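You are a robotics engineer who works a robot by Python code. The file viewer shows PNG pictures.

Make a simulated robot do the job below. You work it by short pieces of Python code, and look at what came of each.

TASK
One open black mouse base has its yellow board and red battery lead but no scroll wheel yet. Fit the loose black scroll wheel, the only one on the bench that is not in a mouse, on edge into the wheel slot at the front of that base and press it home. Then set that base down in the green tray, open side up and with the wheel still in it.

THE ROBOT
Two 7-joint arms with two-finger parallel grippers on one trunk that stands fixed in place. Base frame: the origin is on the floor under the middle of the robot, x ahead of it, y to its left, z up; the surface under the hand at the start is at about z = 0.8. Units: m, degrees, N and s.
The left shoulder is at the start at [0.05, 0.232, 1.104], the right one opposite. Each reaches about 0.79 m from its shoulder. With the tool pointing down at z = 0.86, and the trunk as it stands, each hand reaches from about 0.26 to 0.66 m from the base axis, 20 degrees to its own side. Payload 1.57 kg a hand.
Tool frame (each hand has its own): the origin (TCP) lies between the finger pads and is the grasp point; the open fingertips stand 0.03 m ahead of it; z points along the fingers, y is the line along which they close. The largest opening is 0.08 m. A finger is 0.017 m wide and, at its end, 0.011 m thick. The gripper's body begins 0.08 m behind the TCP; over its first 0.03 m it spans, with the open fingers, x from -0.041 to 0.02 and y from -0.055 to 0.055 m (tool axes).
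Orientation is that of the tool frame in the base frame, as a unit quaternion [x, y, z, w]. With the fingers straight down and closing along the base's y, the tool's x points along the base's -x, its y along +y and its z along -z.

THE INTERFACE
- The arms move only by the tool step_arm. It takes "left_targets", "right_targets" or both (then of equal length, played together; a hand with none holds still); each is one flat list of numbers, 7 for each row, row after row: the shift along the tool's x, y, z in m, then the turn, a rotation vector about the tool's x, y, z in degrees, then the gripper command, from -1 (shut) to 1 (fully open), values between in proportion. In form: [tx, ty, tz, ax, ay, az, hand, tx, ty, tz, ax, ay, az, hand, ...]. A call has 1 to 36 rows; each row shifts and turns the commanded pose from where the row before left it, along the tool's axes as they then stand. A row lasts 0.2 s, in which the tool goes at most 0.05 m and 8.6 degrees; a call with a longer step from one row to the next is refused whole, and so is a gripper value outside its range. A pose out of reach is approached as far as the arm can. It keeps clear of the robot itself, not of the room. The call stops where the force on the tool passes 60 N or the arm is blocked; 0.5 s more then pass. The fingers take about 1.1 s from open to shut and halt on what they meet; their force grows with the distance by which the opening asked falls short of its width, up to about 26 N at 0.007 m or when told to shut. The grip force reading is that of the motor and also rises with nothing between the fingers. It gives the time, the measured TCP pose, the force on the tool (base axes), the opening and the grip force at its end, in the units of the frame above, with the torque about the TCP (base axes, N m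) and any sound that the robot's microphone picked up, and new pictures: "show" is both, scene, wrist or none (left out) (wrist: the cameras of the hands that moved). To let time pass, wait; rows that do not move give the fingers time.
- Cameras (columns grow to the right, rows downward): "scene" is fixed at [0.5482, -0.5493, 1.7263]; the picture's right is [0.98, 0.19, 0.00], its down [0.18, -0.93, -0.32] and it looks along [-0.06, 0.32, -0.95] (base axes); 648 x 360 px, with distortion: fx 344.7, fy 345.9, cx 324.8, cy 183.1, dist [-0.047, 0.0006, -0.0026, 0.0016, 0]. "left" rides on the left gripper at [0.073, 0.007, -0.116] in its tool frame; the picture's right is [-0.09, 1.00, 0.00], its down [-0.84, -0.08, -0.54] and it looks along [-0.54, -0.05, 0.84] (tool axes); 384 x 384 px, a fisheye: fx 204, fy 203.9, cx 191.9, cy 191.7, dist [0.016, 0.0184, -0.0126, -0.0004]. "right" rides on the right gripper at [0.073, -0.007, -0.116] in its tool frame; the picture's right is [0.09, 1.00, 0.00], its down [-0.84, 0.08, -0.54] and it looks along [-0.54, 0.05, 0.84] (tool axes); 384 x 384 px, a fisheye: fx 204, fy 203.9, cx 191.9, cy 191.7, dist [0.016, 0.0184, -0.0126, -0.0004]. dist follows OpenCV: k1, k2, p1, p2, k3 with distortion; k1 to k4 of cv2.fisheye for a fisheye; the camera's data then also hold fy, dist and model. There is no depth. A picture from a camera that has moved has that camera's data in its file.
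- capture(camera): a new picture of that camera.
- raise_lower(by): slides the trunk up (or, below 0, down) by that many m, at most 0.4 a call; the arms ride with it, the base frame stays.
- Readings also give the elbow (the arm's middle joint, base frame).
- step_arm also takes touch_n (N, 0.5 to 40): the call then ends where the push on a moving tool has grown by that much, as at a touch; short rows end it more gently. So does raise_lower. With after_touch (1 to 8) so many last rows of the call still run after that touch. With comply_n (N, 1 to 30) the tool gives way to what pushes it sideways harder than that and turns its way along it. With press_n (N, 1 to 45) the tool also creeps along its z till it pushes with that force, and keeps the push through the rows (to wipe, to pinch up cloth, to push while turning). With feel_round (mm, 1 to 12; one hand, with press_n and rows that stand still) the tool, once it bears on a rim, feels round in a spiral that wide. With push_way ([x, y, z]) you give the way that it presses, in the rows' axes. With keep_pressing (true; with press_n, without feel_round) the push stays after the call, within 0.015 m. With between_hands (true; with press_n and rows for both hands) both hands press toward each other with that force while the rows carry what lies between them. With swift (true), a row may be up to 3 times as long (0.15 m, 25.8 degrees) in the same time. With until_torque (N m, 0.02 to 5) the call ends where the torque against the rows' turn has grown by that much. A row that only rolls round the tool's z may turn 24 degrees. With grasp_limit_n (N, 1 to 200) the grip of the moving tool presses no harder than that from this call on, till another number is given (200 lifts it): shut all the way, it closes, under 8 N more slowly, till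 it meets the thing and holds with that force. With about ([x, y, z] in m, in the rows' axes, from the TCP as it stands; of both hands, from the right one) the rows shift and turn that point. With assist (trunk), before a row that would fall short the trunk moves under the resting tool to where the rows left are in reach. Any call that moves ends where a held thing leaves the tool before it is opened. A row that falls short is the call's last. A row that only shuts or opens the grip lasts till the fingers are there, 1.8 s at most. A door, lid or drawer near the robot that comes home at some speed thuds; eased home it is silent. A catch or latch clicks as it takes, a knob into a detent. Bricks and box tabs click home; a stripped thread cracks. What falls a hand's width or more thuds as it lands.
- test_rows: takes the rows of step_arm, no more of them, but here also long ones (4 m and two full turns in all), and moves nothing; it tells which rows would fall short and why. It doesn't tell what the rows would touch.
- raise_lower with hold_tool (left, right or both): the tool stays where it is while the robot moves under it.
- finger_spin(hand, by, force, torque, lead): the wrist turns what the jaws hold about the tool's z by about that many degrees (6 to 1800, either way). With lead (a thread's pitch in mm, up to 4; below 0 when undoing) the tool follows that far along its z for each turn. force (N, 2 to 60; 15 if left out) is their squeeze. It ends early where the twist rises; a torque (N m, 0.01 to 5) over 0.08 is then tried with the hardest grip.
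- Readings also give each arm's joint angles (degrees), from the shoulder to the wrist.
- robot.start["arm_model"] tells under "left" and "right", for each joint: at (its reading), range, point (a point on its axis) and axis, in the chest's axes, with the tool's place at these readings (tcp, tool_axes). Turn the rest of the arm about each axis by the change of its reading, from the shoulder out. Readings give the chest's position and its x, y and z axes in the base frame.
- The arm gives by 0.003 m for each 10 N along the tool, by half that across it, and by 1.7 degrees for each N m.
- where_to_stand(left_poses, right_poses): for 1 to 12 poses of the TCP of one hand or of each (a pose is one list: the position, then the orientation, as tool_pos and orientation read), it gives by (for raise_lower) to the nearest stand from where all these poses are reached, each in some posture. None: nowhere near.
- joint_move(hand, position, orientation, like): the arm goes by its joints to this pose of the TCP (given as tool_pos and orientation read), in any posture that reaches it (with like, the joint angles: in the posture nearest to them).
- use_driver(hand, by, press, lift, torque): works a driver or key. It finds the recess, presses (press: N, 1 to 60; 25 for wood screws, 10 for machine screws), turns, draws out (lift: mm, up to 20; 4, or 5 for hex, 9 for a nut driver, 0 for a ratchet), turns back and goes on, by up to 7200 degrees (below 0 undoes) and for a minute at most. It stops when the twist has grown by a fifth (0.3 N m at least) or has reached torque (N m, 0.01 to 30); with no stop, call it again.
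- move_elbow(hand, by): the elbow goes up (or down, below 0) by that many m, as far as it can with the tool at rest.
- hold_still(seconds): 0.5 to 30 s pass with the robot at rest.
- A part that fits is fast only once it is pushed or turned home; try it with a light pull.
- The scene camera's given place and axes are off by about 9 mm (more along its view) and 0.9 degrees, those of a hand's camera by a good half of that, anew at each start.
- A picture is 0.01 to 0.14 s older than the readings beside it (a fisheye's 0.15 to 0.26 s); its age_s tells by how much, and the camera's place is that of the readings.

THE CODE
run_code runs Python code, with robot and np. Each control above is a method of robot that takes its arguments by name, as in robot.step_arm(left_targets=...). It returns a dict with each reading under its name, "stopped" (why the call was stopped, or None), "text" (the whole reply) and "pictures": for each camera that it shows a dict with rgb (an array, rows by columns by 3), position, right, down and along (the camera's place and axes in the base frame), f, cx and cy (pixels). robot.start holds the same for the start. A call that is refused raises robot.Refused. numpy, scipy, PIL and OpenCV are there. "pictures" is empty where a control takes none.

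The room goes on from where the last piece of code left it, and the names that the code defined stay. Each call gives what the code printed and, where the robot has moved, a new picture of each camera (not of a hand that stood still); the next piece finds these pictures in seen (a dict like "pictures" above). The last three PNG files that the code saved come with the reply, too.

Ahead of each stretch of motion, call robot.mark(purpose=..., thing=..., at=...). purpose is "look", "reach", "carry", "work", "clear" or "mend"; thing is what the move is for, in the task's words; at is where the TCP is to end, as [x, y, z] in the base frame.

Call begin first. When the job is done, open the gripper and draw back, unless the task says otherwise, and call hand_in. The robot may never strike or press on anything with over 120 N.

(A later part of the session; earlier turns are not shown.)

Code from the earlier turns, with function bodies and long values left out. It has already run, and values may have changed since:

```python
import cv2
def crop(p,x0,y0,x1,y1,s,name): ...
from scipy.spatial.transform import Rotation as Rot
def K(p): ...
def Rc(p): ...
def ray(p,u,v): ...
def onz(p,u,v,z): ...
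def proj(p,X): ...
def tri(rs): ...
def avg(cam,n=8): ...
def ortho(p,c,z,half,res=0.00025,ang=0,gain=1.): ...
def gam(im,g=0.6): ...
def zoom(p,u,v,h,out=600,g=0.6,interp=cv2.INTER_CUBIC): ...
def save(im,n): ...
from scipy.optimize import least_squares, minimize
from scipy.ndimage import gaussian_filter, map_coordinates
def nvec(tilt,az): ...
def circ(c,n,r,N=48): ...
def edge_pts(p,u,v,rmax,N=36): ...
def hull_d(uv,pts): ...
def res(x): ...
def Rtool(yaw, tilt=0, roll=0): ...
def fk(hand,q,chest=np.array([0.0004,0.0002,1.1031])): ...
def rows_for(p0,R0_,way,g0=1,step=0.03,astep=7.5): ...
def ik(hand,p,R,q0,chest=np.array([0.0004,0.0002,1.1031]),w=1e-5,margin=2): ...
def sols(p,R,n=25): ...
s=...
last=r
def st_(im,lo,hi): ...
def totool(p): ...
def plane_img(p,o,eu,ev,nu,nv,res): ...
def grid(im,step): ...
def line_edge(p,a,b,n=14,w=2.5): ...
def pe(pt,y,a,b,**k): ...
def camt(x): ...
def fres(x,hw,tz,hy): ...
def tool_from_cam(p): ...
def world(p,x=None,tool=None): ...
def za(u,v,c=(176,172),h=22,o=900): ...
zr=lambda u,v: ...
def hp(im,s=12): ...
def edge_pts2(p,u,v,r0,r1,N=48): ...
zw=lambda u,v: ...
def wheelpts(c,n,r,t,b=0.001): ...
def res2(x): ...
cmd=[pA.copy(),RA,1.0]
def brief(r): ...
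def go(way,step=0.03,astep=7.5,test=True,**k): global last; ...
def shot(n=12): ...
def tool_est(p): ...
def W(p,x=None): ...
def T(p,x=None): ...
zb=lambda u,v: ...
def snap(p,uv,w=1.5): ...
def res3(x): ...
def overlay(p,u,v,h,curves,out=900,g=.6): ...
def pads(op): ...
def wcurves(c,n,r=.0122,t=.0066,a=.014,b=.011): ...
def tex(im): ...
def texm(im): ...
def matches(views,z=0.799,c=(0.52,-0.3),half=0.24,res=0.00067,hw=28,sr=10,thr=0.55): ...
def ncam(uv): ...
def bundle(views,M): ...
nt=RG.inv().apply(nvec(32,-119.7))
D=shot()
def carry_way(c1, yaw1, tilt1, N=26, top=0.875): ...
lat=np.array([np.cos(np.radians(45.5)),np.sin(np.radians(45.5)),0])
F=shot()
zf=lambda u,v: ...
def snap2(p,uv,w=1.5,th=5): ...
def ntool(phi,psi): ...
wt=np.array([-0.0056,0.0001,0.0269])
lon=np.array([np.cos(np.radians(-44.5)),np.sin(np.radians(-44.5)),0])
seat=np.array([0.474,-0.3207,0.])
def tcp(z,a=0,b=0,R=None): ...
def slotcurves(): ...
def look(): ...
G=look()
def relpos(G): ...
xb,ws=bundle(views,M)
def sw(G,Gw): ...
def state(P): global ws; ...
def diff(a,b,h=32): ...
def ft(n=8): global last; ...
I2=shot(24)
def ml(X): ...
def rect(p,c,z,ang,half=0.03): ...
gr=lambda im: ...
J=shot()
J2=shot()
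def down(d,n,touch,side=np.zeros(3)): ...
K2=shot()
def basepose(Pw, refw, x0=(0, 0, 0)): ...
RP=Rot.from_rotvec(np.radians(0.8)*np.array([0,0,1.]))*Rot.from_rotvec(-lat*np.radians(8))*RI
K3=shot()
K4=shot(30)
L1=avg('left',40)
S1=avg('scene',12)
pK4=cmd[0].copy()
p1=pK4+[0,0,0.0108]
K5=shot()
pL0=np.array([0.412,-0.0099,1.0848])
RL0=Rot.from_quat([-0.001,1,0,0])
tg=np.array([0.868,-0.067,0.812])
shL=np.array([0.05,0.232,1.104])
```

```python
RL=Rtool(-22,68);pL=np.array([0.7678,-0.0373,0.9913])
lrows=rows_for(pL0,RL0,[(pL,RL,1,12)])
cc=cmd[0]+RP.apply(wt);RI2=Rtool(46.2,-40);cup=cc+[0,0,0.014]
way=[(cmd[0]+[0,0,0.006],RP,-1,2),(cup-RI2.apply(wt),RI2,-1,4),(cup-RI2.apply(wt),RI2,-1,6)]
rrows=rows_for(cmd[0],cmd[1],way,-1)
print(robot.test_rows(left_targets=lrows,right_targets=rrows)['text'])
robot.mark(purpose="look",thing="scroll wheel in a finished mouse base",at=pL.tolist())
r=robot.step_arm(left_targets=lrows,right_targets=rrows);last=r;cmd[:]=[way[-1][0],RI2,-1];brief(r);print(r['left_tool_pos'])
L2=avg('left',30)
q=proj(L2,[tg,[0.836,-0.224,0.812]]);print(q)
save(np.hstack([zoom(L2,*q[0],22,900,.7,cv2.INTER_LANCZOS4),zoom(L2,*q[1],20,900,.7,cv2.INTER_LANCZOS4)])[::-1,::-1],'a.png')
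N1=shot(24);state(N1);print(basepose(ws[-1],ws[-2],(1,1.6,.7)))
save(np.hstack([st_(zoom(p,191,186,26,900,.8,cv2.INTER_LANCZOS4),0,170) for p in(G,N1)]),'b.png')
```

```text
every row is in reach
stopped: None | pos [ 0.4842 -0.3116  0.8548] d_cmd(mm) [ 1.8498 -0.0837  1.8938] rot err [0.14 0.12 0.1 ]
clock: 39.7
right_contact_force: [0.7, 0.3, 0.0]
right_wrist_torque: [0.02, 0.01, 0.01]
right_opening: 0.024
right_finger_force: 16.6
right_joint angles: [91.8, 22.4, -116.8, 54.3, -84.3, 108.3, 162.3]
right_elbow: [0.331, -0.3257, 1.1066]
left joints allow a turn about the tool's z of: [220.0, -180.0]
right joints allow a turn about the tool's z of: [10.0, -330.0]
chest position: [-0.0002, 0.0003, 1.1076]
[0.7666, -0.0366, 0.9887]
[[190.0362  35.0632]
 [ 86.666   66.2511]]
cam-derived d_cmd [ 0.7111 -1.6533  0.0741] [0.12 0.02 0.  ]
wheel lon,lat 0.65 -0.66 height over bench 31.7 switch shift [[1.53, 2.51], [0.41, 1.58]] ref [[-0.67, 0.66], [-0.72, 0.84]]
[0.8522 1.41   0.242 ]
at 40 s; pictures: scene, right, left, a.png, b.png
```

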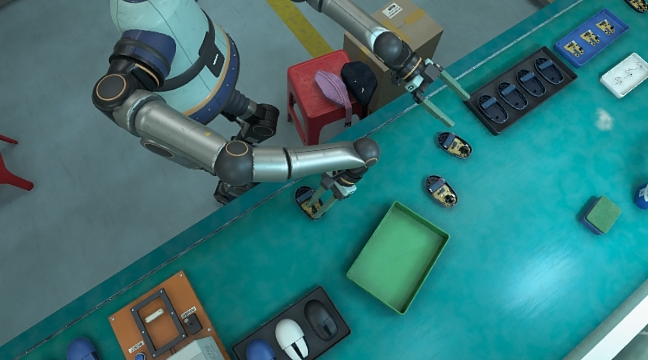

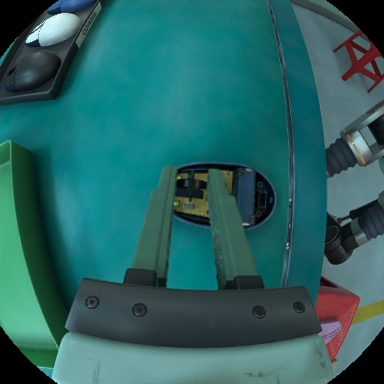

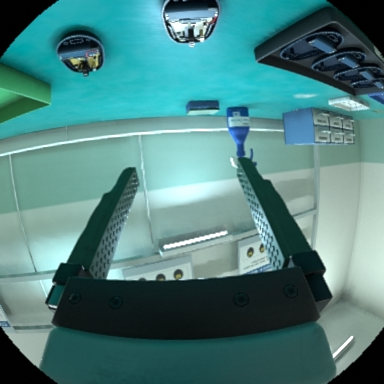

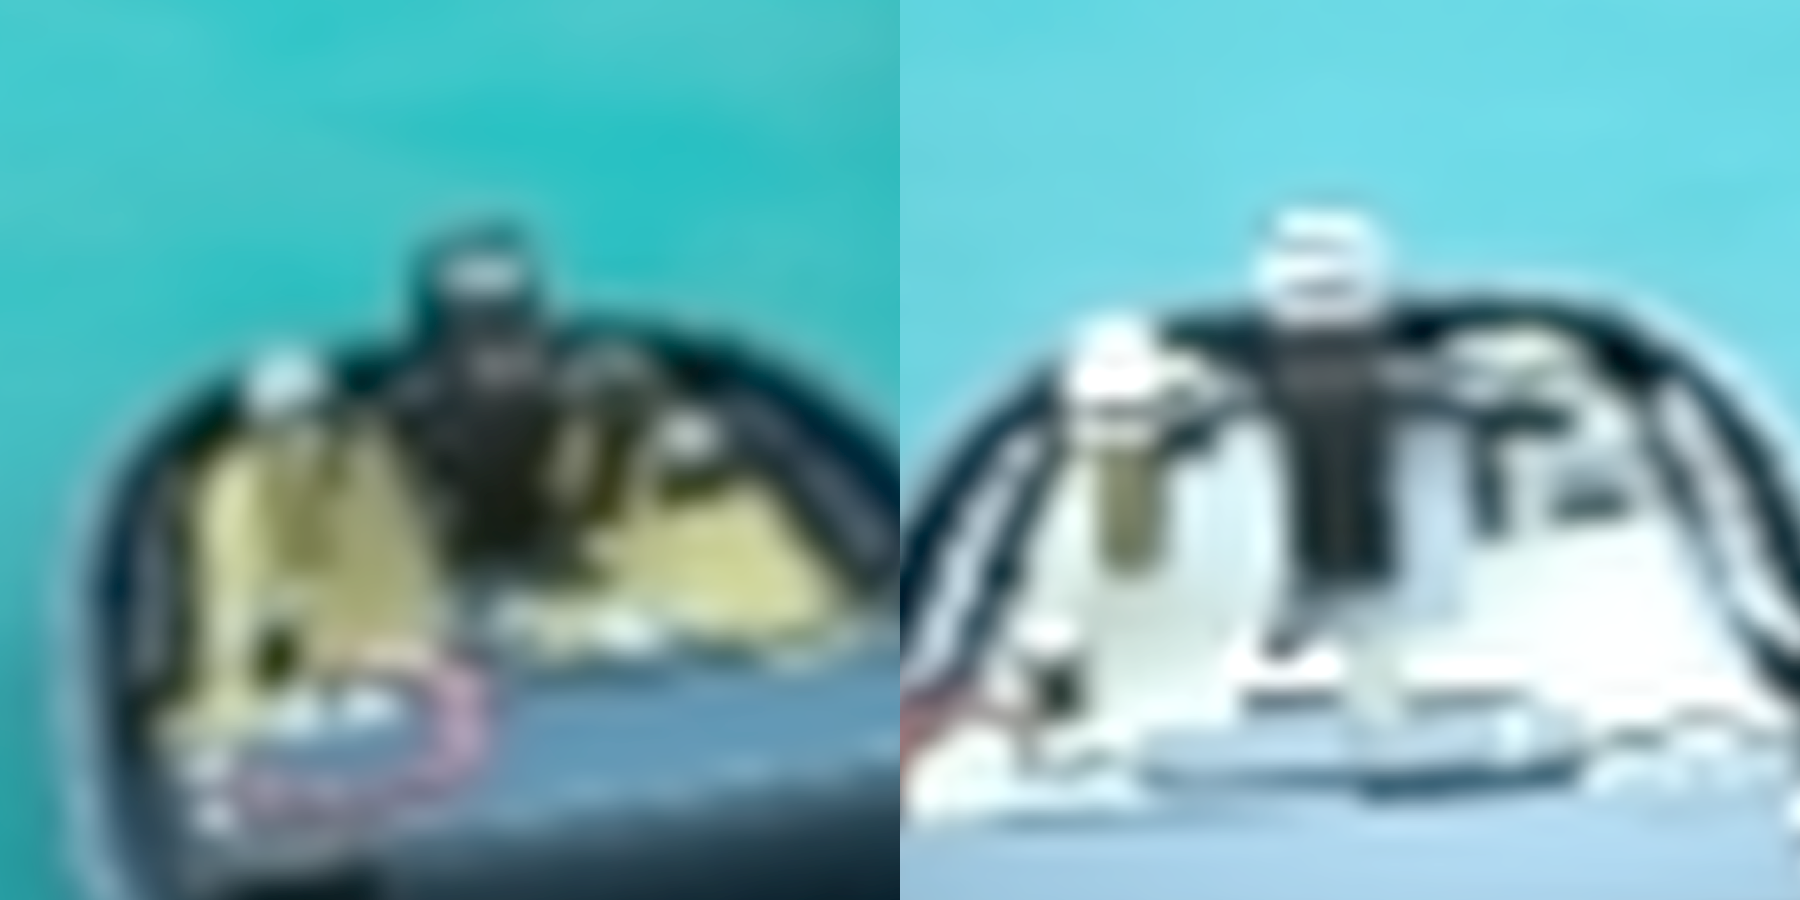

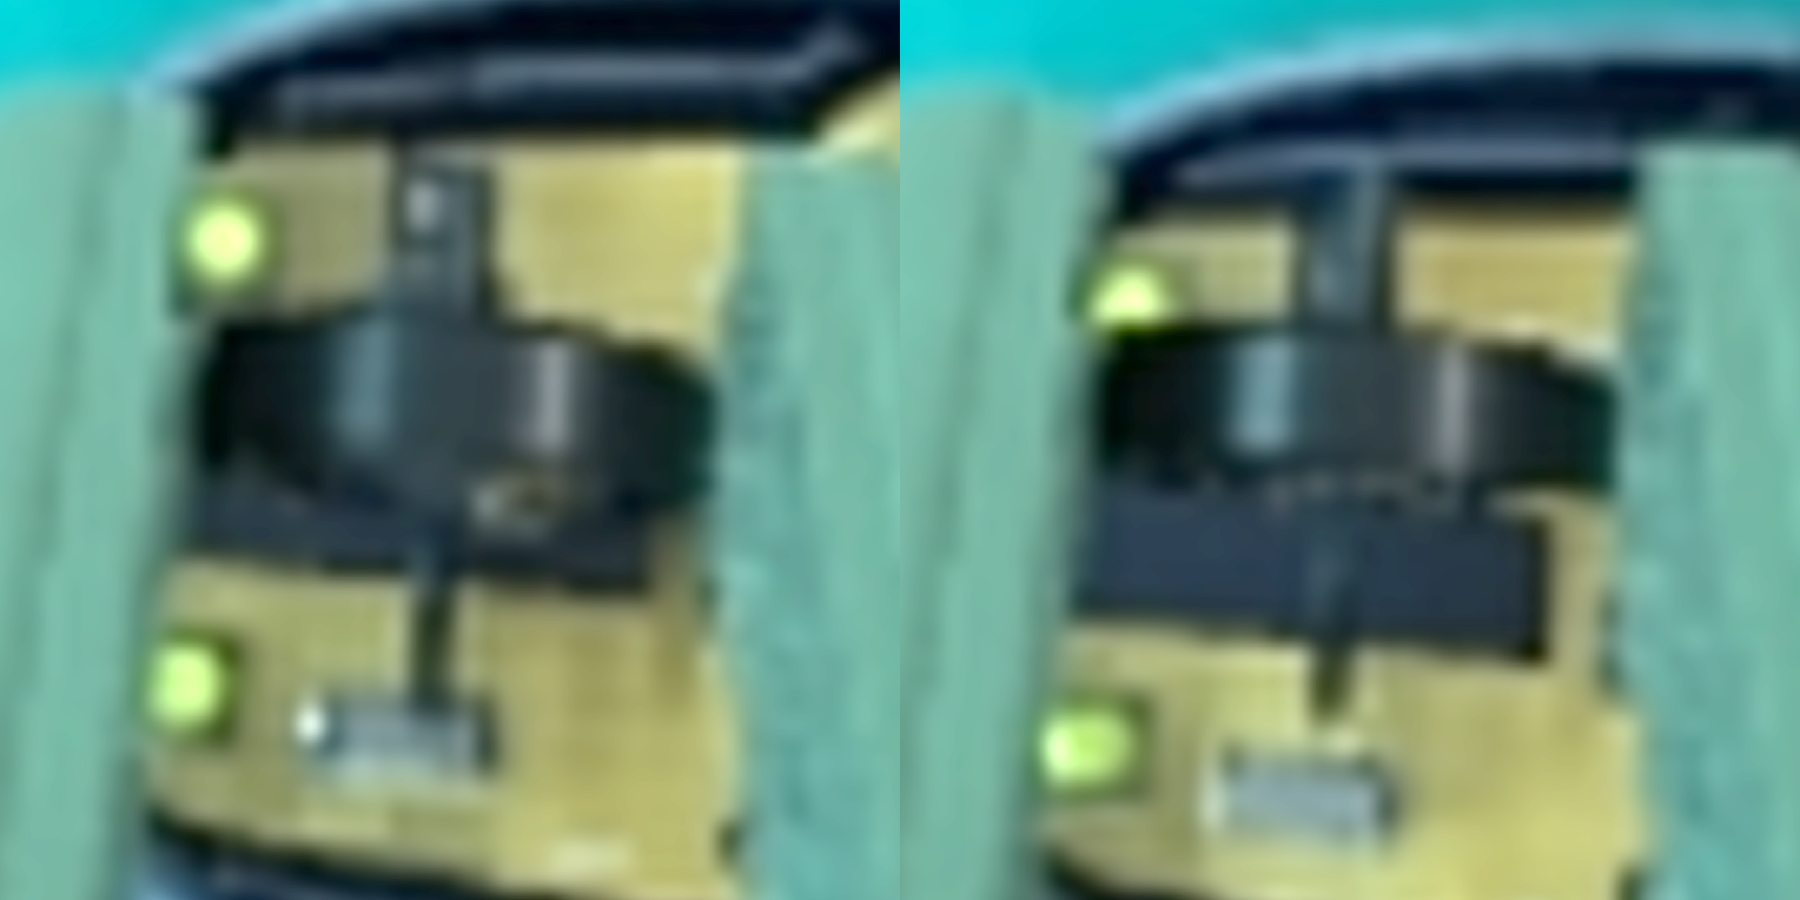

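```python
def persp(p,X,half,out=900,interp=cv2.INTER_LANCZOS4):
    d=np.array(X)-p['position'];d/=np.linalg.norm(d);eu=np.cross(d,[0,0,1]);eu/=np.linalg.norm(eu);ev=np.cross(d,eu)
    a=(np.arange(out)-out/2+.5)*2*half/out;U,V=np.meshgrid(a,a)
    uv=proj(p,np.array(X)+U.reshape(-1,1)*eu+V.reshape(-1,1)*ev).astype(np.float32).reshape(out,out,2)
    return cv2.remap(p['rgb'],uv[...,0],uv[...,1],interp)
L2=avg('left',60)
ra=onz(L2,q[0][0]+(450-430)/20.45,q[0][1]+(450-385)/20.45,0.813);rb=onz(L2,q[1][0]+(450-480)/22.5,q[1][1]+(450-400)/22.5,0.813);print(ra,rb,L2['position'])
save(np.hstack([grid(persp(L2,ra,.0225),100),grid(gam(persp(L2,rb,.0225),.55),100)]),'a.png')
save(np.hstack([gr(persp(L2,ra,.0225,interp=cv2.INTER_NEAREST)),gr(gam(persp(L2,rb,.0225,interp=cv2.INTER_NEAREST),.55))]),'b.png')
np.set_printoptions(linewidth=250)
g=(L2['rgb']@np.array([.299,.587,.114])).astype(int)
print(g[28:48,174:208][::-1,::-1])
```

```text
[ 0.8745 -0.0687  0.813 ] [ 0.8379 -0.2297  0.813 ] [0.6458 0.0207 0.9654]
[[163 163 163 164 164 164 164 165 164 165 167 170 171 169 181 180 175 175 170 171 171 169 168 168 167 168 168 168 168 168 168 166 165 163]
 [163 164 164 164 164 165 166 166 166 166 167 169 165 164 224 237 239 237 202 175 170 169 169 169 168 169 168 168 168 167 165 166 166 166]
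 [163 163 164 165 165 165 165 165 165 166 167 169 173 186 182 183 190 207 215 191 175 174 175 175 174 173 172 171 169 167 166 166 167 167]
 [163 164 165 167 168 168 168 166 166 168 170 172 188 234 244 241 225 214 211 189 177 180 181 179 179 181 180 179 177 173 171 169 169 168]
 [163 165 167 168 169 169 169 170 170 172 174 176 183 211 185 154 143 162 187 160 152 161 159 150 153 168 173 175 183 180 177 176 173 168]
 [163 166 167 169 175 184 186 170 147 132 122 116 107 140 186 185 179 176 147  88  59  58  55  49  49  60  64  69  91 106 130 176 193 178]
 [164 165 167 179 213 240 241 188  87  46  41  39  34  55  89  86  80  77  63  33   9   9  41  72  85 104 108  71  37  27  45  96 166 195]
 [168 166 160 171 224 250 252 221 122  87  45  27  21  28  38  37  36  37  42  42  38  52 119 179 205 228 223 177 104  30   5  25  69 121]
 [165 139 104 150 247 253 254 252 228 203 124  72  43  32  50  53  54  54  63  95 102  96 103 132 159 164 149 153 134  63  14   6  20  53]
 [142  85  51 132 246 252 250 224 147 125 155 116  84  41  46  50  48  46  42  60  70  74 106 153 147 118 134 175 178 137  77  34  67 115]
 [ 71  33  34  88 158 129 123 118 108  97  89  79  82  51  33  33  33  31  29  40  49  53  57  64  57  46  53  77 137 206 174  96 106 179]
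 [ 37  71  67 101 191 182 178 148  70  36  56 139 174 123  49  25  27  26  29  60 103 120 110  58  36  59  65  71 139 220 214 131 100 175]
 [ 90 145  79  82 152 127 116  87  50  68 102 193 228 169  65  21  25  24  26  72 138 159 145  76  79 156 180 171 180 188 178 130  73 118]
 [105 101  61 131 195 123  98  76 107 183 198 223 235 197  80  19  23  22  27  79 153 174 164  81  65 154 193 165 142 145 160 160 100  63]
 [136  60  80 187 213 123  96  86 135 227 232 232 236 217  91  19  22  21  28  86 167 188 175  83  55 147 187 141  99  89 104 154 128  62]
 [115  48 122 233 228 121  91  86 132 226 230 230 234 223  95  19  22  21  19  72 169 200 195 107  61 148 188 118  78  79 100 168 176 108]
 [ 72  66 173 240 225 115  83  87 142 223 227 227 234 233 100  19  21  21  17  66 165 203 201 137 102 164 207 194 199 214 224 243 235 172]
 [ 43  93 203 234 218 116  82  95 150 216 222 223 232 232 104  24  22  22  17  64 163 201 205 203 206 224 236 244 249 249 249 249 248 205]
 [ 23  95 205 226 217 160 127 143 185 216 219 221 229 218 120  45  33  36  38  76 164 195 203 228 238 241 243 247 250 251 252 252 251 228]
 [ 61 137 213 218 206 192 192 195 202 210 214 219 224 198 114  68  75  92 105 136 183 194 198 229 242 245 247 250 252 253 253 253 252 248]]
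at 40 s; pictures: a.png, b.png
```

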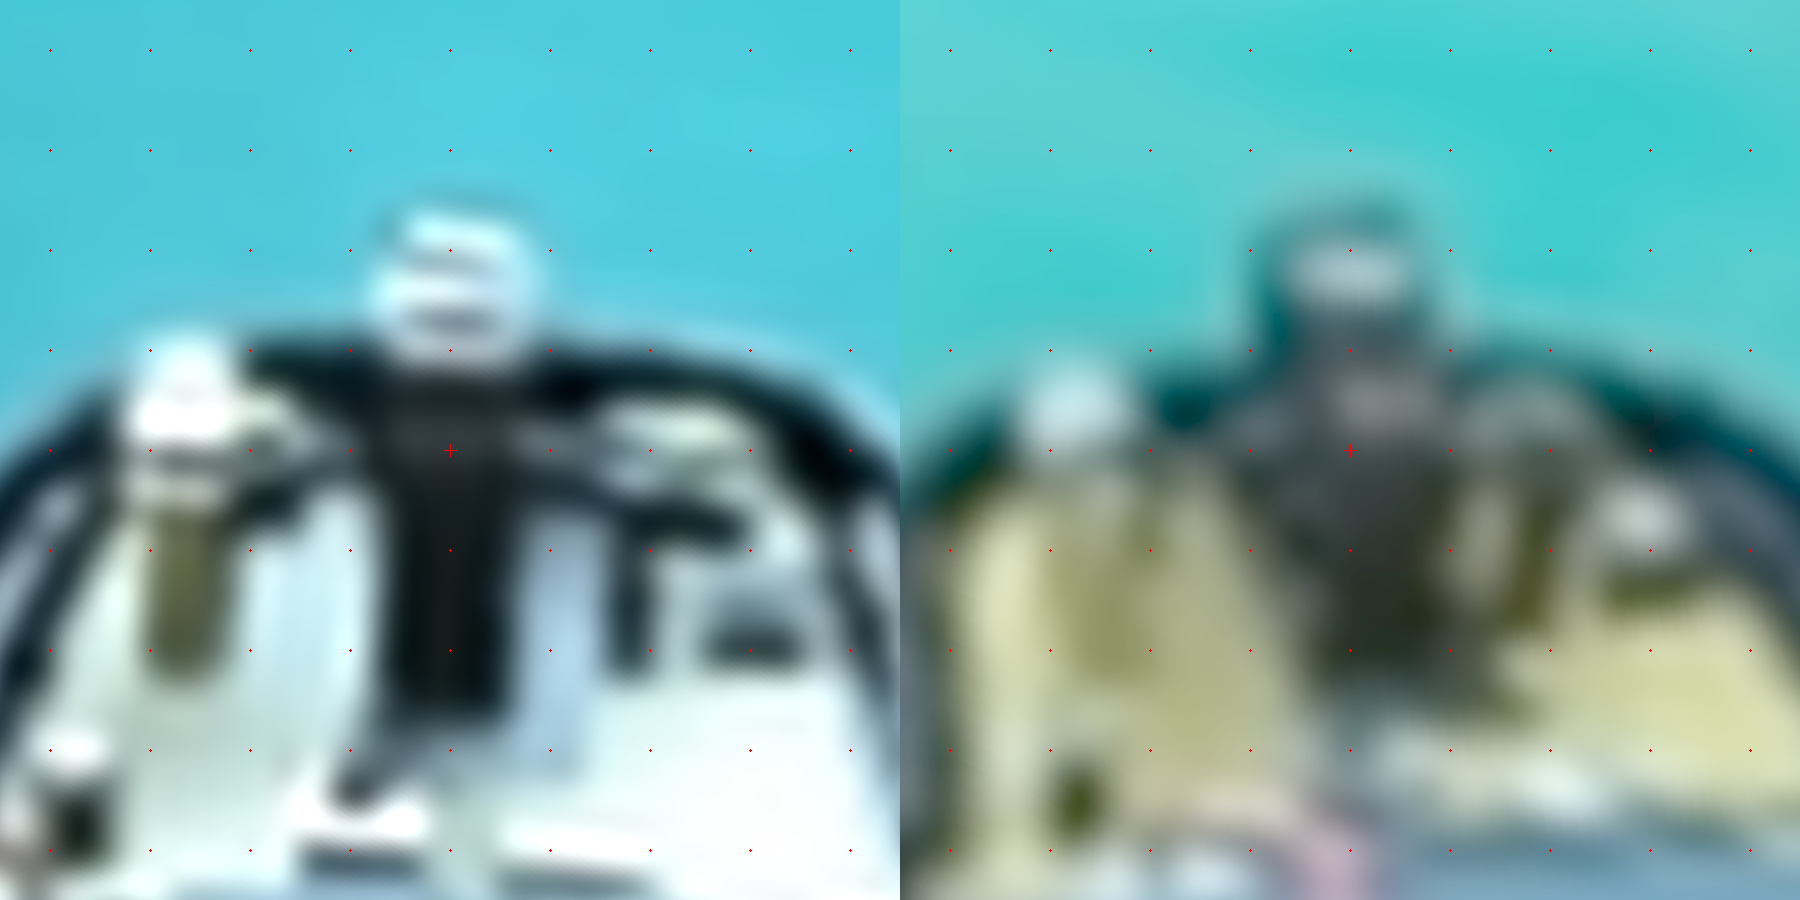

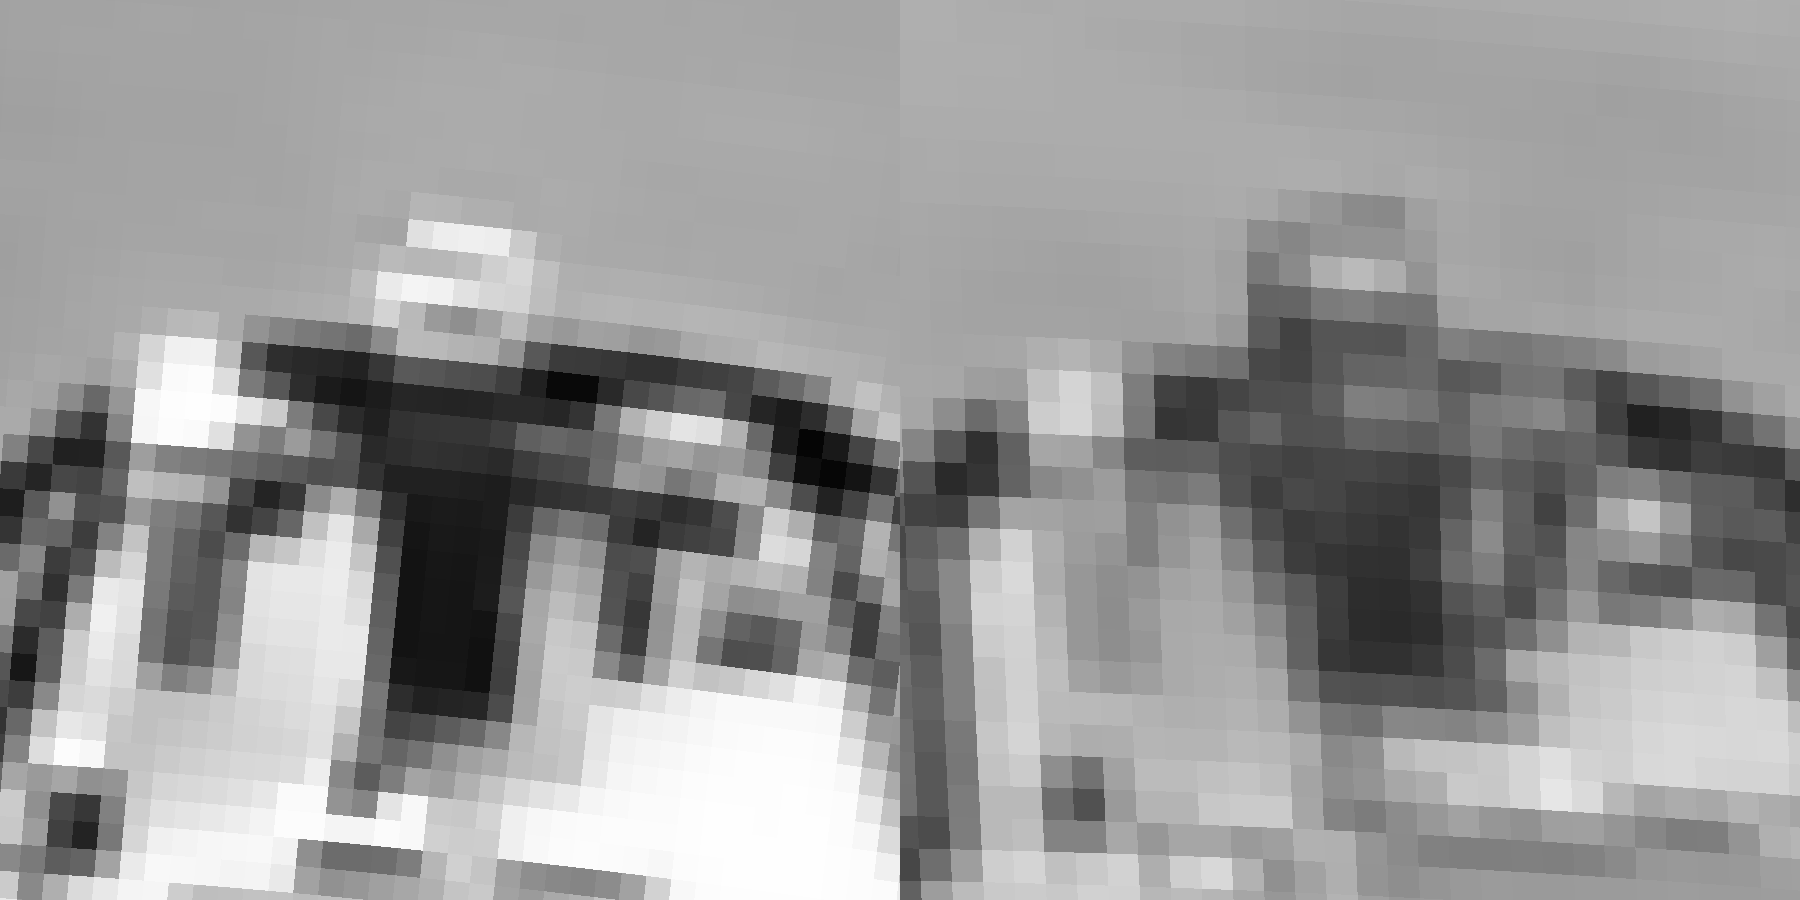

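```python
import matplotlib;matplotlib.use('Agg');import matplotlib.pyplot as plt
fig,ax=plt.subplots(2,1,figsize=(16,10))
s=np.linspace(-17,19,361)
for nm,p in(('D',D),('F',F),('G',G),('K3',K3),('K5',K5),('N1',N1)):
    g=p['rgb'].astype(float)@[.299,.587,.114];Tp=T(p)
    pr=lambda y: map_coordinates(g,proj(Tp,wt+np.outer(s/1000,nt)+[0,y/1000,0]).T[::-1],order=3)
    ax[0].plot(s,np.mean([pr(y) for y in(-.6,-.2,.2)],0),label=nm)
    ax[1].plot(s,np.mean([pr(y) for y in(10,10.5,11)],0),label=nm)
for a in ax: a.legend();a.set_xticks(range(-17,20));a.grid()
plt.tight_layout();plt.savefig('a.png');plt.close()
save(np.hstack([grid(st_(gam(plane_img(T(p),wt,[0,1,0],nt,600,800,.00005),.8),0,170),100) for p in(F,K3,N1)]),'b.png')
```

```text
Traceback (most recent call last):
  File "code40", line 2, in <module>
    import matplotlib;matplotlib.use('Agg');import matplotlib.pyplot as plt
    ^^^^^^^^^^^^^^^^^
ModuleNotFoundError: No module named 'matplotlib'
at 40 s; pictures: none, as the robot has not moved
```

```python
s=np.linspace(-17,19,361)
for nm,p in(('D',D),('F',F),('G',G),('K3',K3),('K5',K5),('N1',N1)):
    g=p['rgb'].astype(float)@[.299,.587,.114];Tp=T(p)
    pr=lambda y: map_coordinates(g,proj(Tp,wt+np.outer(s/1000,nt)+[0,y/1000,0]).T[::-1],order=3)
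    def e(ys,lo,hi,sg):
        v=np.gradient(np.mean([pr(y) for y in ys],0))*sg;m=(s>lo)&(s<hi);return round(s[m][v[m].argmax()],2)
    print(nm,'thin tip',e((-.6,-.2,.2),12,16,1),'far edge',[e((y-.5,y,y+.5),-7,-1,-1) for y in(-7,-5,5,7,9,10.5)],'near edge',e((10,10.5,11),1,6,1))
save(np.hstack([grid(st_(gam(plane_img(T(p),wt,[0,1,0],nt,600,800,.00005),.8),0,170),100) for p in(F,K3,N1)]),'b.png')
```

```text
D thin tip 14.2 far edge [np.float64(-4.4), np.float64(-4.9), np.float64(-6.9), np.float64(-6.9), np.float64(-4.1), np.float64(-3.2)] near edge 2.8
F thin tip 14.0 far edge [np.float64(-4.3), np.float64(-6.9), np.float64(-5.0), np.float64(-5.0), np.float64(-6.9), np.float64(-6.9)] near edge 3.5
G thin tip 13.9 far edge [np.float64(-4.5), np.float64(-5.1), np.float64(-5.0), np.float64(-4.4), np.float64(-4.3), np.float64(-4.2)] near edge 3.7
K3 thin tip 14.6 far edge [np.float64(-4.3), np.float64(-5.0), np.float64(-5.0), np.float64(-4.3), np.float64(-4.3), np.float64(-4.3)] near edge 2.3
K5 thin tip 14.6 far edge [np.float64(-4.0), np.float64(-4.2), np.float64(-4.6), np.float64(-4.2), np.float64(-4.3), np.float64(-3.9)] near edge 2.7
N1 thin tip 14.0 far edge [np.float64(-4.0), np.float64(-4.2), np.float64(-4.2), np.float64(-4.2), np.float64(-4.1), np.float64(-3.5)] near edge 2.8
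at 40 s; pictures: b.png
```

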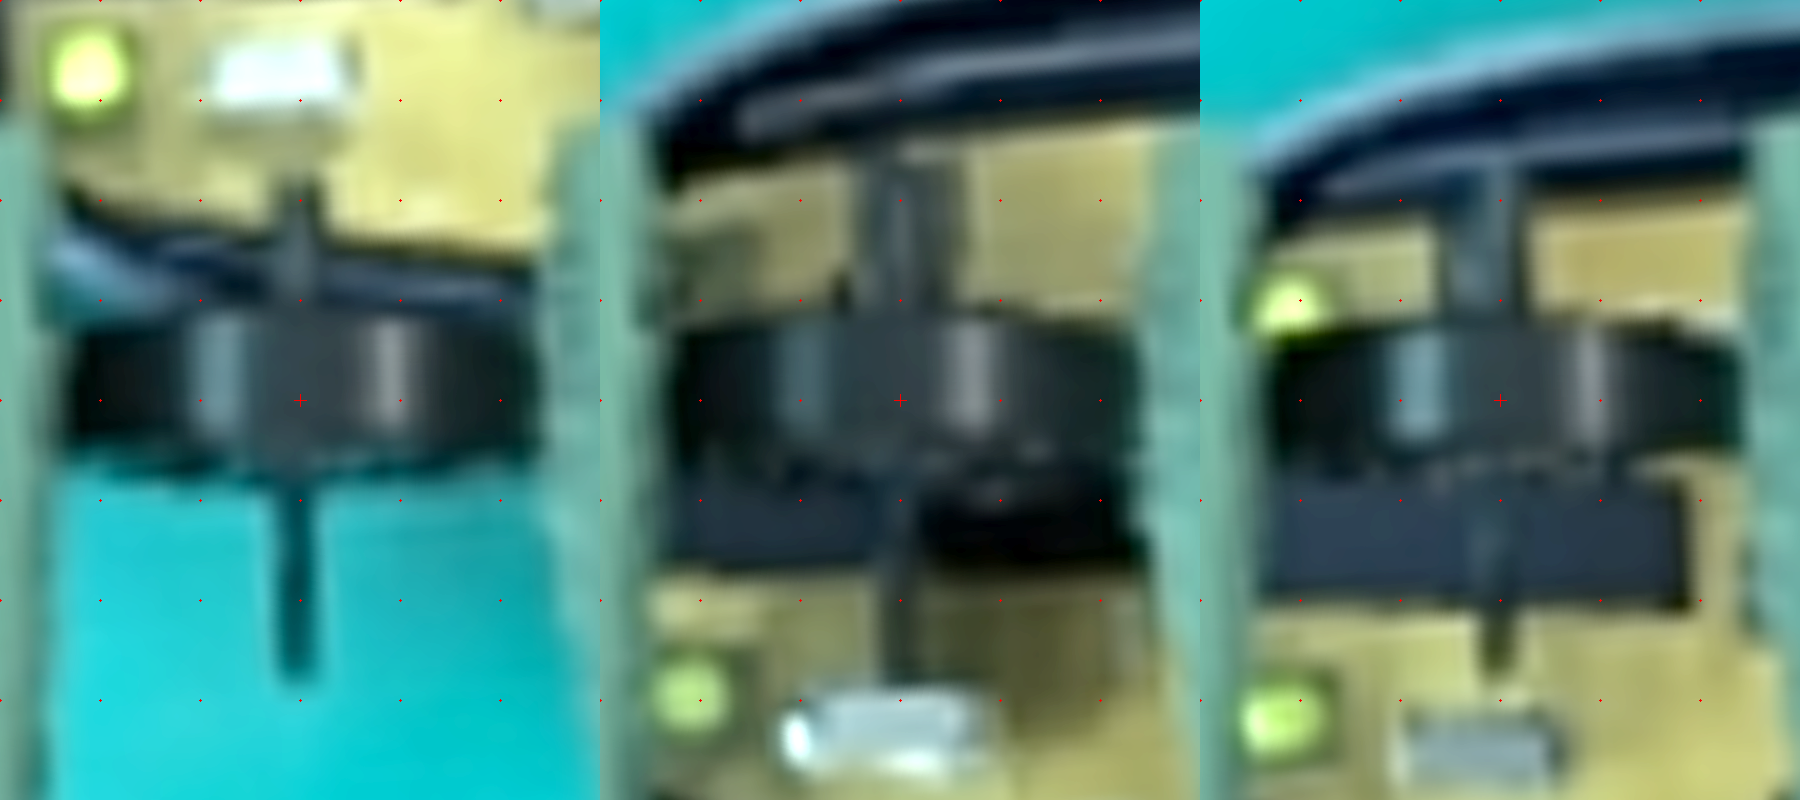

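```python
state(N1);w=ws[-1]
enc_uv=proj(T(N1),wt+np.array([0,1,0])*(1478-1500)*.00005+nt*(748-400)*.00005)[0]
t,R=w['tool'];zb=(t+R.apply(wt))[2]-0.0317
enc=onz(w,*enc_uv,zb+0.019)
et=np.array([0.643,0,-0.766]);wt0=wt.copy();wt2=wt+0.0022*et
c=t+R.apply(wt2);print('enc - wheel lon,lat',(enc-c)@lon,(enc-c)@lat,'enc',ml(enc))
cc=cmd[0]+cmd[1].apply(wt2)     # commanded wheel centre, 33.9 mm over the bench
dl=(enc-c)@lat-0.013;db=(enc-c)@lon*0.5-0.0001
ctr=cc+dl*lat+db*lon-[0,0,0.0339]   # commanded coordinates of the bench point under the seat
RQ=Rot.from_rotvec(-lat*np.radians(7))*Rtool(46.0,-42.5)
def at(h,a=0,b=0,R=None):
    R=RQ if R is None else R;return (ctr+[0,0,h/1000]+a/1000*lat+b/1000*lon-R.apply(wt2),R,-1)
print(robot.test_rows(right_targets=rows_for(cmd[0],cmd[1],[at(24)+(3,),at(10)+(3,)],-1))['text'])
robot.mark(purpose="mend",thing="scroll wheel into the wheel slot",at=at(16)[0].tolist())
r=go([at(27)+(2,),at(22.5)+(2,)])
N2=shot();state(N2);print(basepose(ws[-1],ws[-2],(1,1.6,.7)))
def rv(ps): save(np.hstack([grid(st_(gam(plane_img(T(p),wt+nt*.002,[0,1,0],nt,600,800,.00005),.8),0,170),100) for p in ps]),'b.png')
rv((I2,N1,N2))
```

```text
wheel lon,lat 0.65 -0.66 height over bench 31.7 switch shift [[1.53, 2.51], [0.41, 1.58]] ref [[-0.67, 0.66], [-0.72, 0.84]]
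enc - wheel lon,lat 0.00030394153675059103 0.017048758924333836 enc [ 0.9525 16.3798 19.7612]
every row is in reach
stopped: None | pos [ 0.484  -0.3067  0.8425] d_cmd(mm) [-0.0541 -0.5143  1.7442] rot err [-0.07  0.16  0.38]
clock: 40.7
right_contact_force: [-0.7, 0.8, 0.6]
right_wrist_torque: [0.0, 0.03, 0.01]
right_opening: 0.024
right_finger_force: 16.5
right_joint angles: [90.7, 19.5, -119.1, 55.1, -87.6, 107.5, 168.9]
right_elbow: [0.3312, -0.3128, 1.1008]
right joints allow a turn about the tool's z of: [0.0, -340.0]
chest position: [-0.0002, 0.0001, 1.1076]
cam-derived d_cmd [-0.347  -1.2796  0.7887] [-0.25  0.18  0.32]
wheel lon,lat 0.37 2.98 height over bench 22.34 switch shift [[0.14, 1.66], [0.28, 1.97]] ref [[-0.79, 0.29], [-0.86, 0.46]]
[1.0867 1.2663 0.3796]
at 41 s; pictures: scene, right, b.png
```

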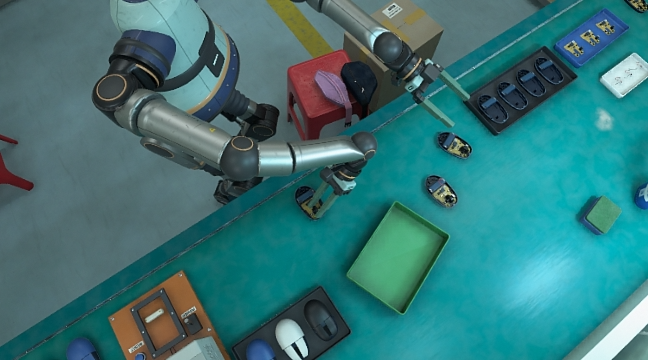

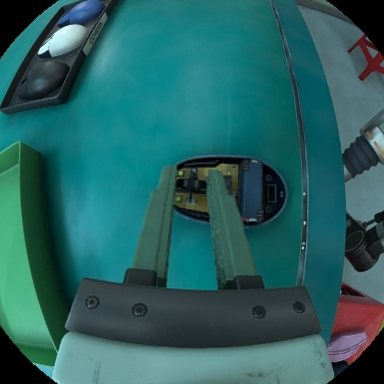

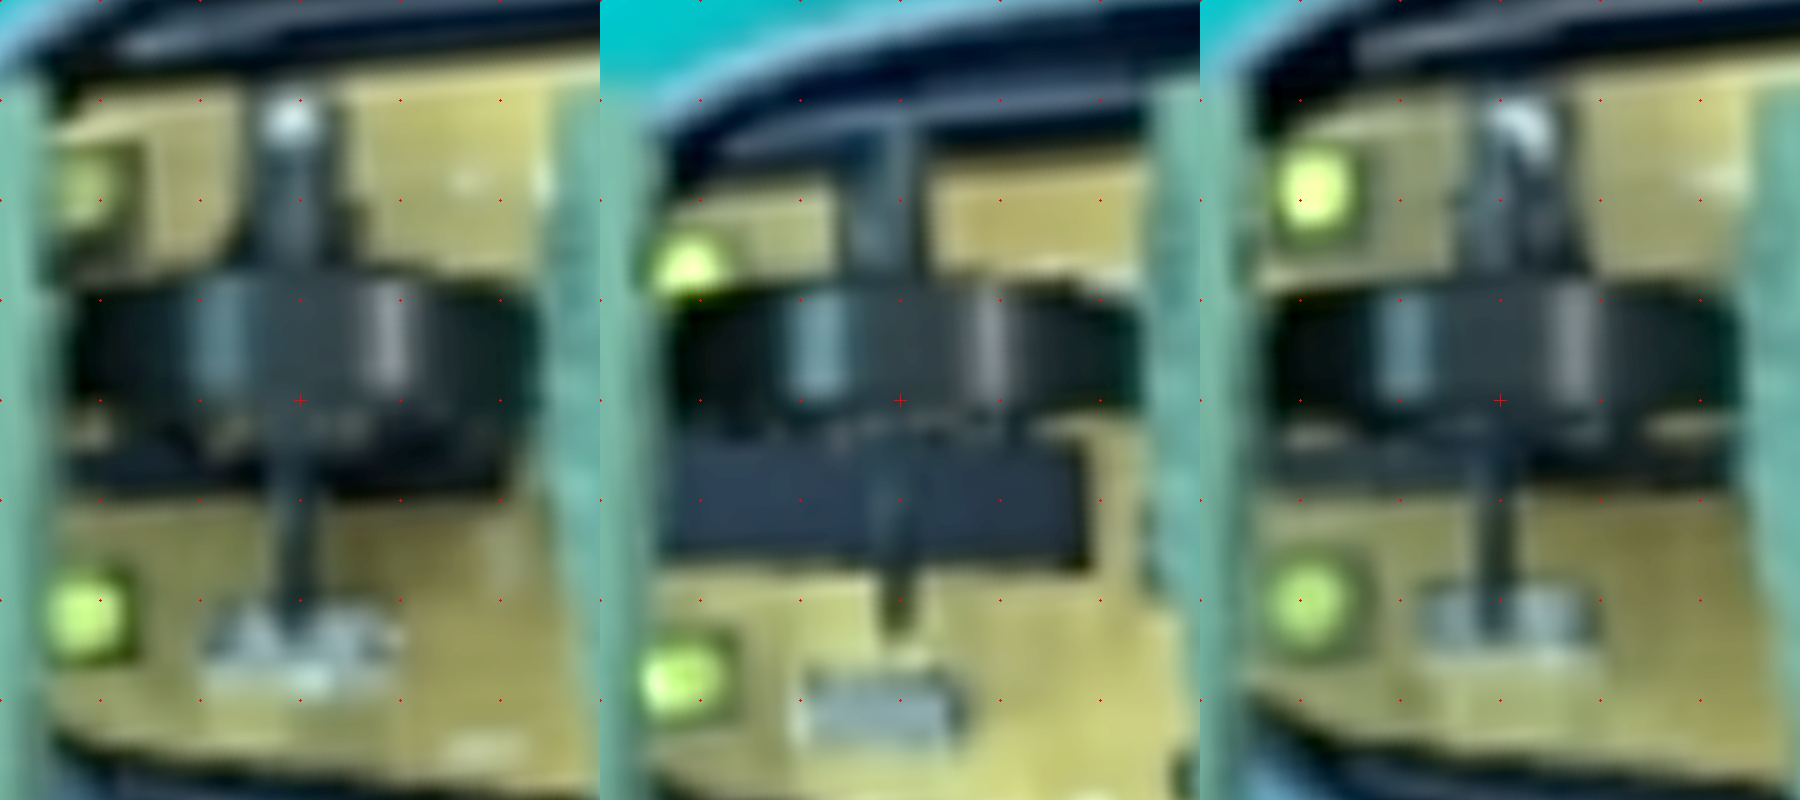

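```python
pN2=cmd[0].copy()
r=go([at(21.5,0,-0.35)+(1,),at(13.5,0,-0.35)+(10,)],touch_n=3)
if r['stopped']:
    cmd[0]=at(21.5,0,-0.35)[0];cmd[0][2]=r['right_tool_pos'][2]-0.0015
N3=shot();state(N3);print(basepose(ws[-1],ws[-2],(1,1.6,.7)));rv((I2,N2,N3));print(pN2-cmd[0])
```

```text
stopped: stopped in row 5 (right hand): the force on the tool changed by as much as was asked; the commanded pose now lies on the row's line, as far along as the tool got | pos [ 0.4833 -0.3077  0.8414] d_cmd(mm) [-0.5045 -1.7597  9.6442] rot err [0.03 0.2  0.35]
clock: 42.1
right_contact_force: [0.9, 0.3, -0.4]
right_wrist_torque: [-0.03, 0.0, 0.0]
right_opening: 0.024
right_finger_force: 16.5
right_joint angles: [90.6, 19.5, -119.1, 55.0, -87.6, 107.4, 168.9]
right_elbow: [0.3335, -0.3137, 1.0997]
right joints allow a turn about the tool's z of: [0.0, -340.0]
chest position: [-0.0002, 0.0001, 1.1076]
stopped in row 5 (right hand): the force on the tool changed by as much as was asked; the commanded pose now lies on the row's line, as far along as the tool got
cam-derived d_cmd [ 0.0995 -1.8764  1.5174] [-0.19  0.19  0.35]
wheel lon,lat 0.24 2.92 height over bench 20.49 switch shift [[0.23, 1.78], [0.5, 1.89]] ref [[-0.75, 0.18], [-0.82, 0.32]]
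[1.1096 1.3362 0.3758]
[ 0.0002 -0.0002  0.0009]
at 42 s; pictures: scene, b.png
```

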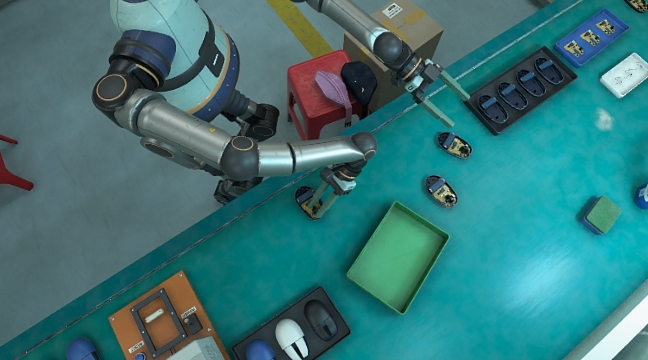

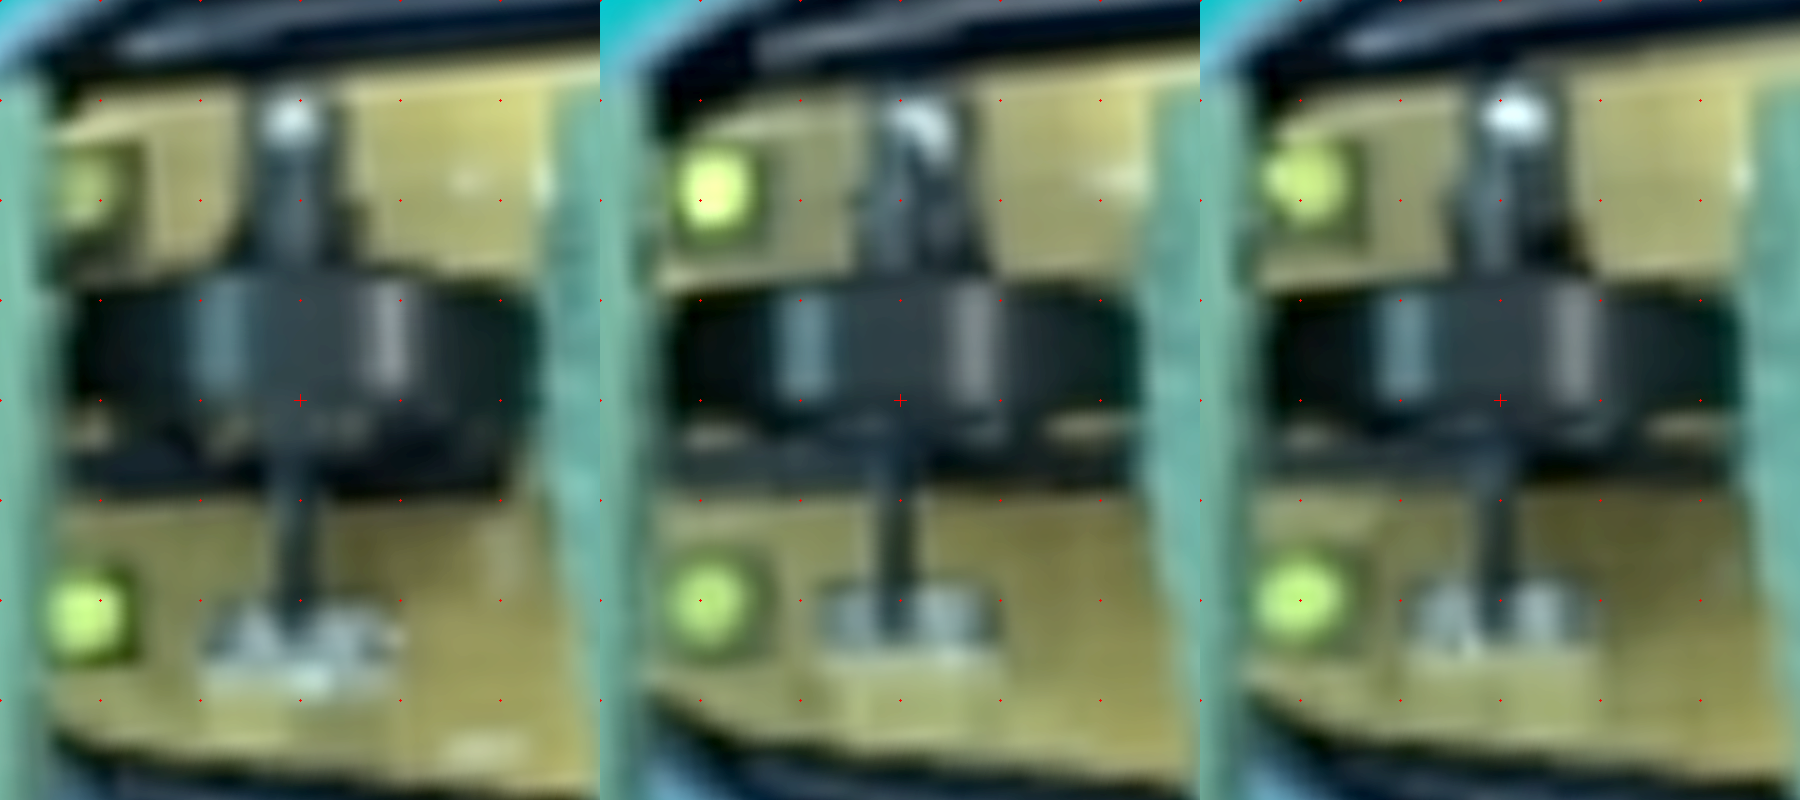

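```python
def basepose6(Pw,refw,x0=(0,0,0)):
    pts=[]
    for b in np.arange(-9,11,.5):
        for a in list(np.arange(-21,-16.5,.5))+list(np.arange(19,23,.5)): pts.append((b,a,5.8))
        for a in list(np.arange(-28,-21,.5))+list(np.arange(23,29,.5)): pts.append((b,a,9))
    for b in np.arange(-88,-66,.5):
        for a in np.arange(-22,22,.5): pts.append((b,a,8))
    for b in np.arange(-42,-30,.5):
        for a in np.arange(-33,-14,.5): pts.append((b,a,5.8 if a>-26 else 9))
    pts=np.array(pts)/1000;Bm=np.array([lon,lat,[0,0,1]])
    def X(x): return seat+[0,0,0.7975]+(Rot.from_rotvec(np.radians([x[4],x[5],x[2]])).apply(pts)+np.array([x[0],x[1],x[3]])/1000)@Bm
    def im(p): 
        g=np.log(gaussian_filter(p['rgb'].astype(float)@[.299,.587,.114],.7)+15);return g-gaussian_filter(g,3)
    ia,ib=im(refw),im(Pw);smp=lambda I,p,X_: map_coordinates(I,proj(p,X_).T[::-1],order=1)
    ref=smp(ia,refw,X(np.zeros(6)))
    r=least_squares(lambda x:smp(ib,Pw,X(x))-ref,np.r_[x0,0,0,0]+.01,loss='soft_l1',f_scale=.1);return r.x
for nm,p,x0 in(('J',J,(0,0,0)),('J2',J2,(0,0,0)),('K2',K2,(0,1.1,.8)),('K3',K3,(0,1.4,.8)),('K4',K4,(0,1.4,.8)),('K5',K5,(1,1.4,.6)),('N3',N3,(1,1.4,.4))):
    state(p);print(nm,'base lon,lat,yaw,z,roll,pitch',basepose6(ws[-1],ws[-2],x0).round(2))
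rv((K3,K4,K5))
```

```text
wheel lon,lat -0.34 0.05 height over bench 19.61 switch shift [[-0.67, 0.18], [-0.72, 0.69]] ref [[-0.74, 0.18], [-0.81, 0.33]]
J base lon,lat,yaw,z,roll,pitch [ 0.05 -0.01 -0.06 -0.32 -0.23  0.48]
wheel lon,lat -0.43 -2.07 height over bench 17.53 switch shift [[-0.26, 0.69], [3.43, -0.53]] ref [[-0.62, 0.3], [-0.7, 0.47]]
J2 base lon,lat,yaw,z,roll,pitch [ 0.1  -0.03 -0.17 -0.28 -0.62  0.62]
wheel lon,lat -0.6 -0.86 height over bench 16.38 switch shift [[-0.5, 1.98], [3.35, -0.77]] ref [[-0.89, 0.19], [-0.97, 0.33]]
K2 base lon,lat,yaw,z,roll,pitch [ 0.06  1.05  0.52 -0.26 -0.42  0.89]
wheel lon,lat -1.33 -0.62 height over bench 16.56 switch shift [[-1.29, 1.97], [3.74, -1.11]] ref [[-0.71, 0.3], [-0.76, 0.46]]
K3 base lon,lat,yaw,z,roll,pitch [-0.33  1.39  0.84 -0.01 -0.25 -0.23]
wheel lon,lat -0.75 -0.47 height over bench 13.85 switch shift [[-0.91, 2.97], [0.65, 2.63]] ref [[-0.59, 0.36], [-0.63, 0.51]]
K4 base lon,lat,yaw,z,roll,pitch [-0.34  1.48  0.84 -0.   -0.25 -0.  ]
wheel lon,lat 0.21 -0.24 height over bench 17.86 switch shift [[0.65, 3.02], [-2.2, -1.27]] ref [[-0.7, 0.34], [-0.75, 0.5]]
K5 base lon,lat,yaw,z,roll,pitch [ 0.83  1.7   0.81  0.36 -0.12 -0.83]
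wheel lon,lat 0.24 2.92 height over bench 20.49 switch shift [[0.23, 1.78], [0.5, 1.89]] ref [[-0.75, 0.18], [-0.82, 0.32]]
N3 base lon,lat,yaw,z,roll,pitch [ 1.07  1.32  0.4   0.11 -0.46 -0.13]
at 42 s; pictures: b.png
```

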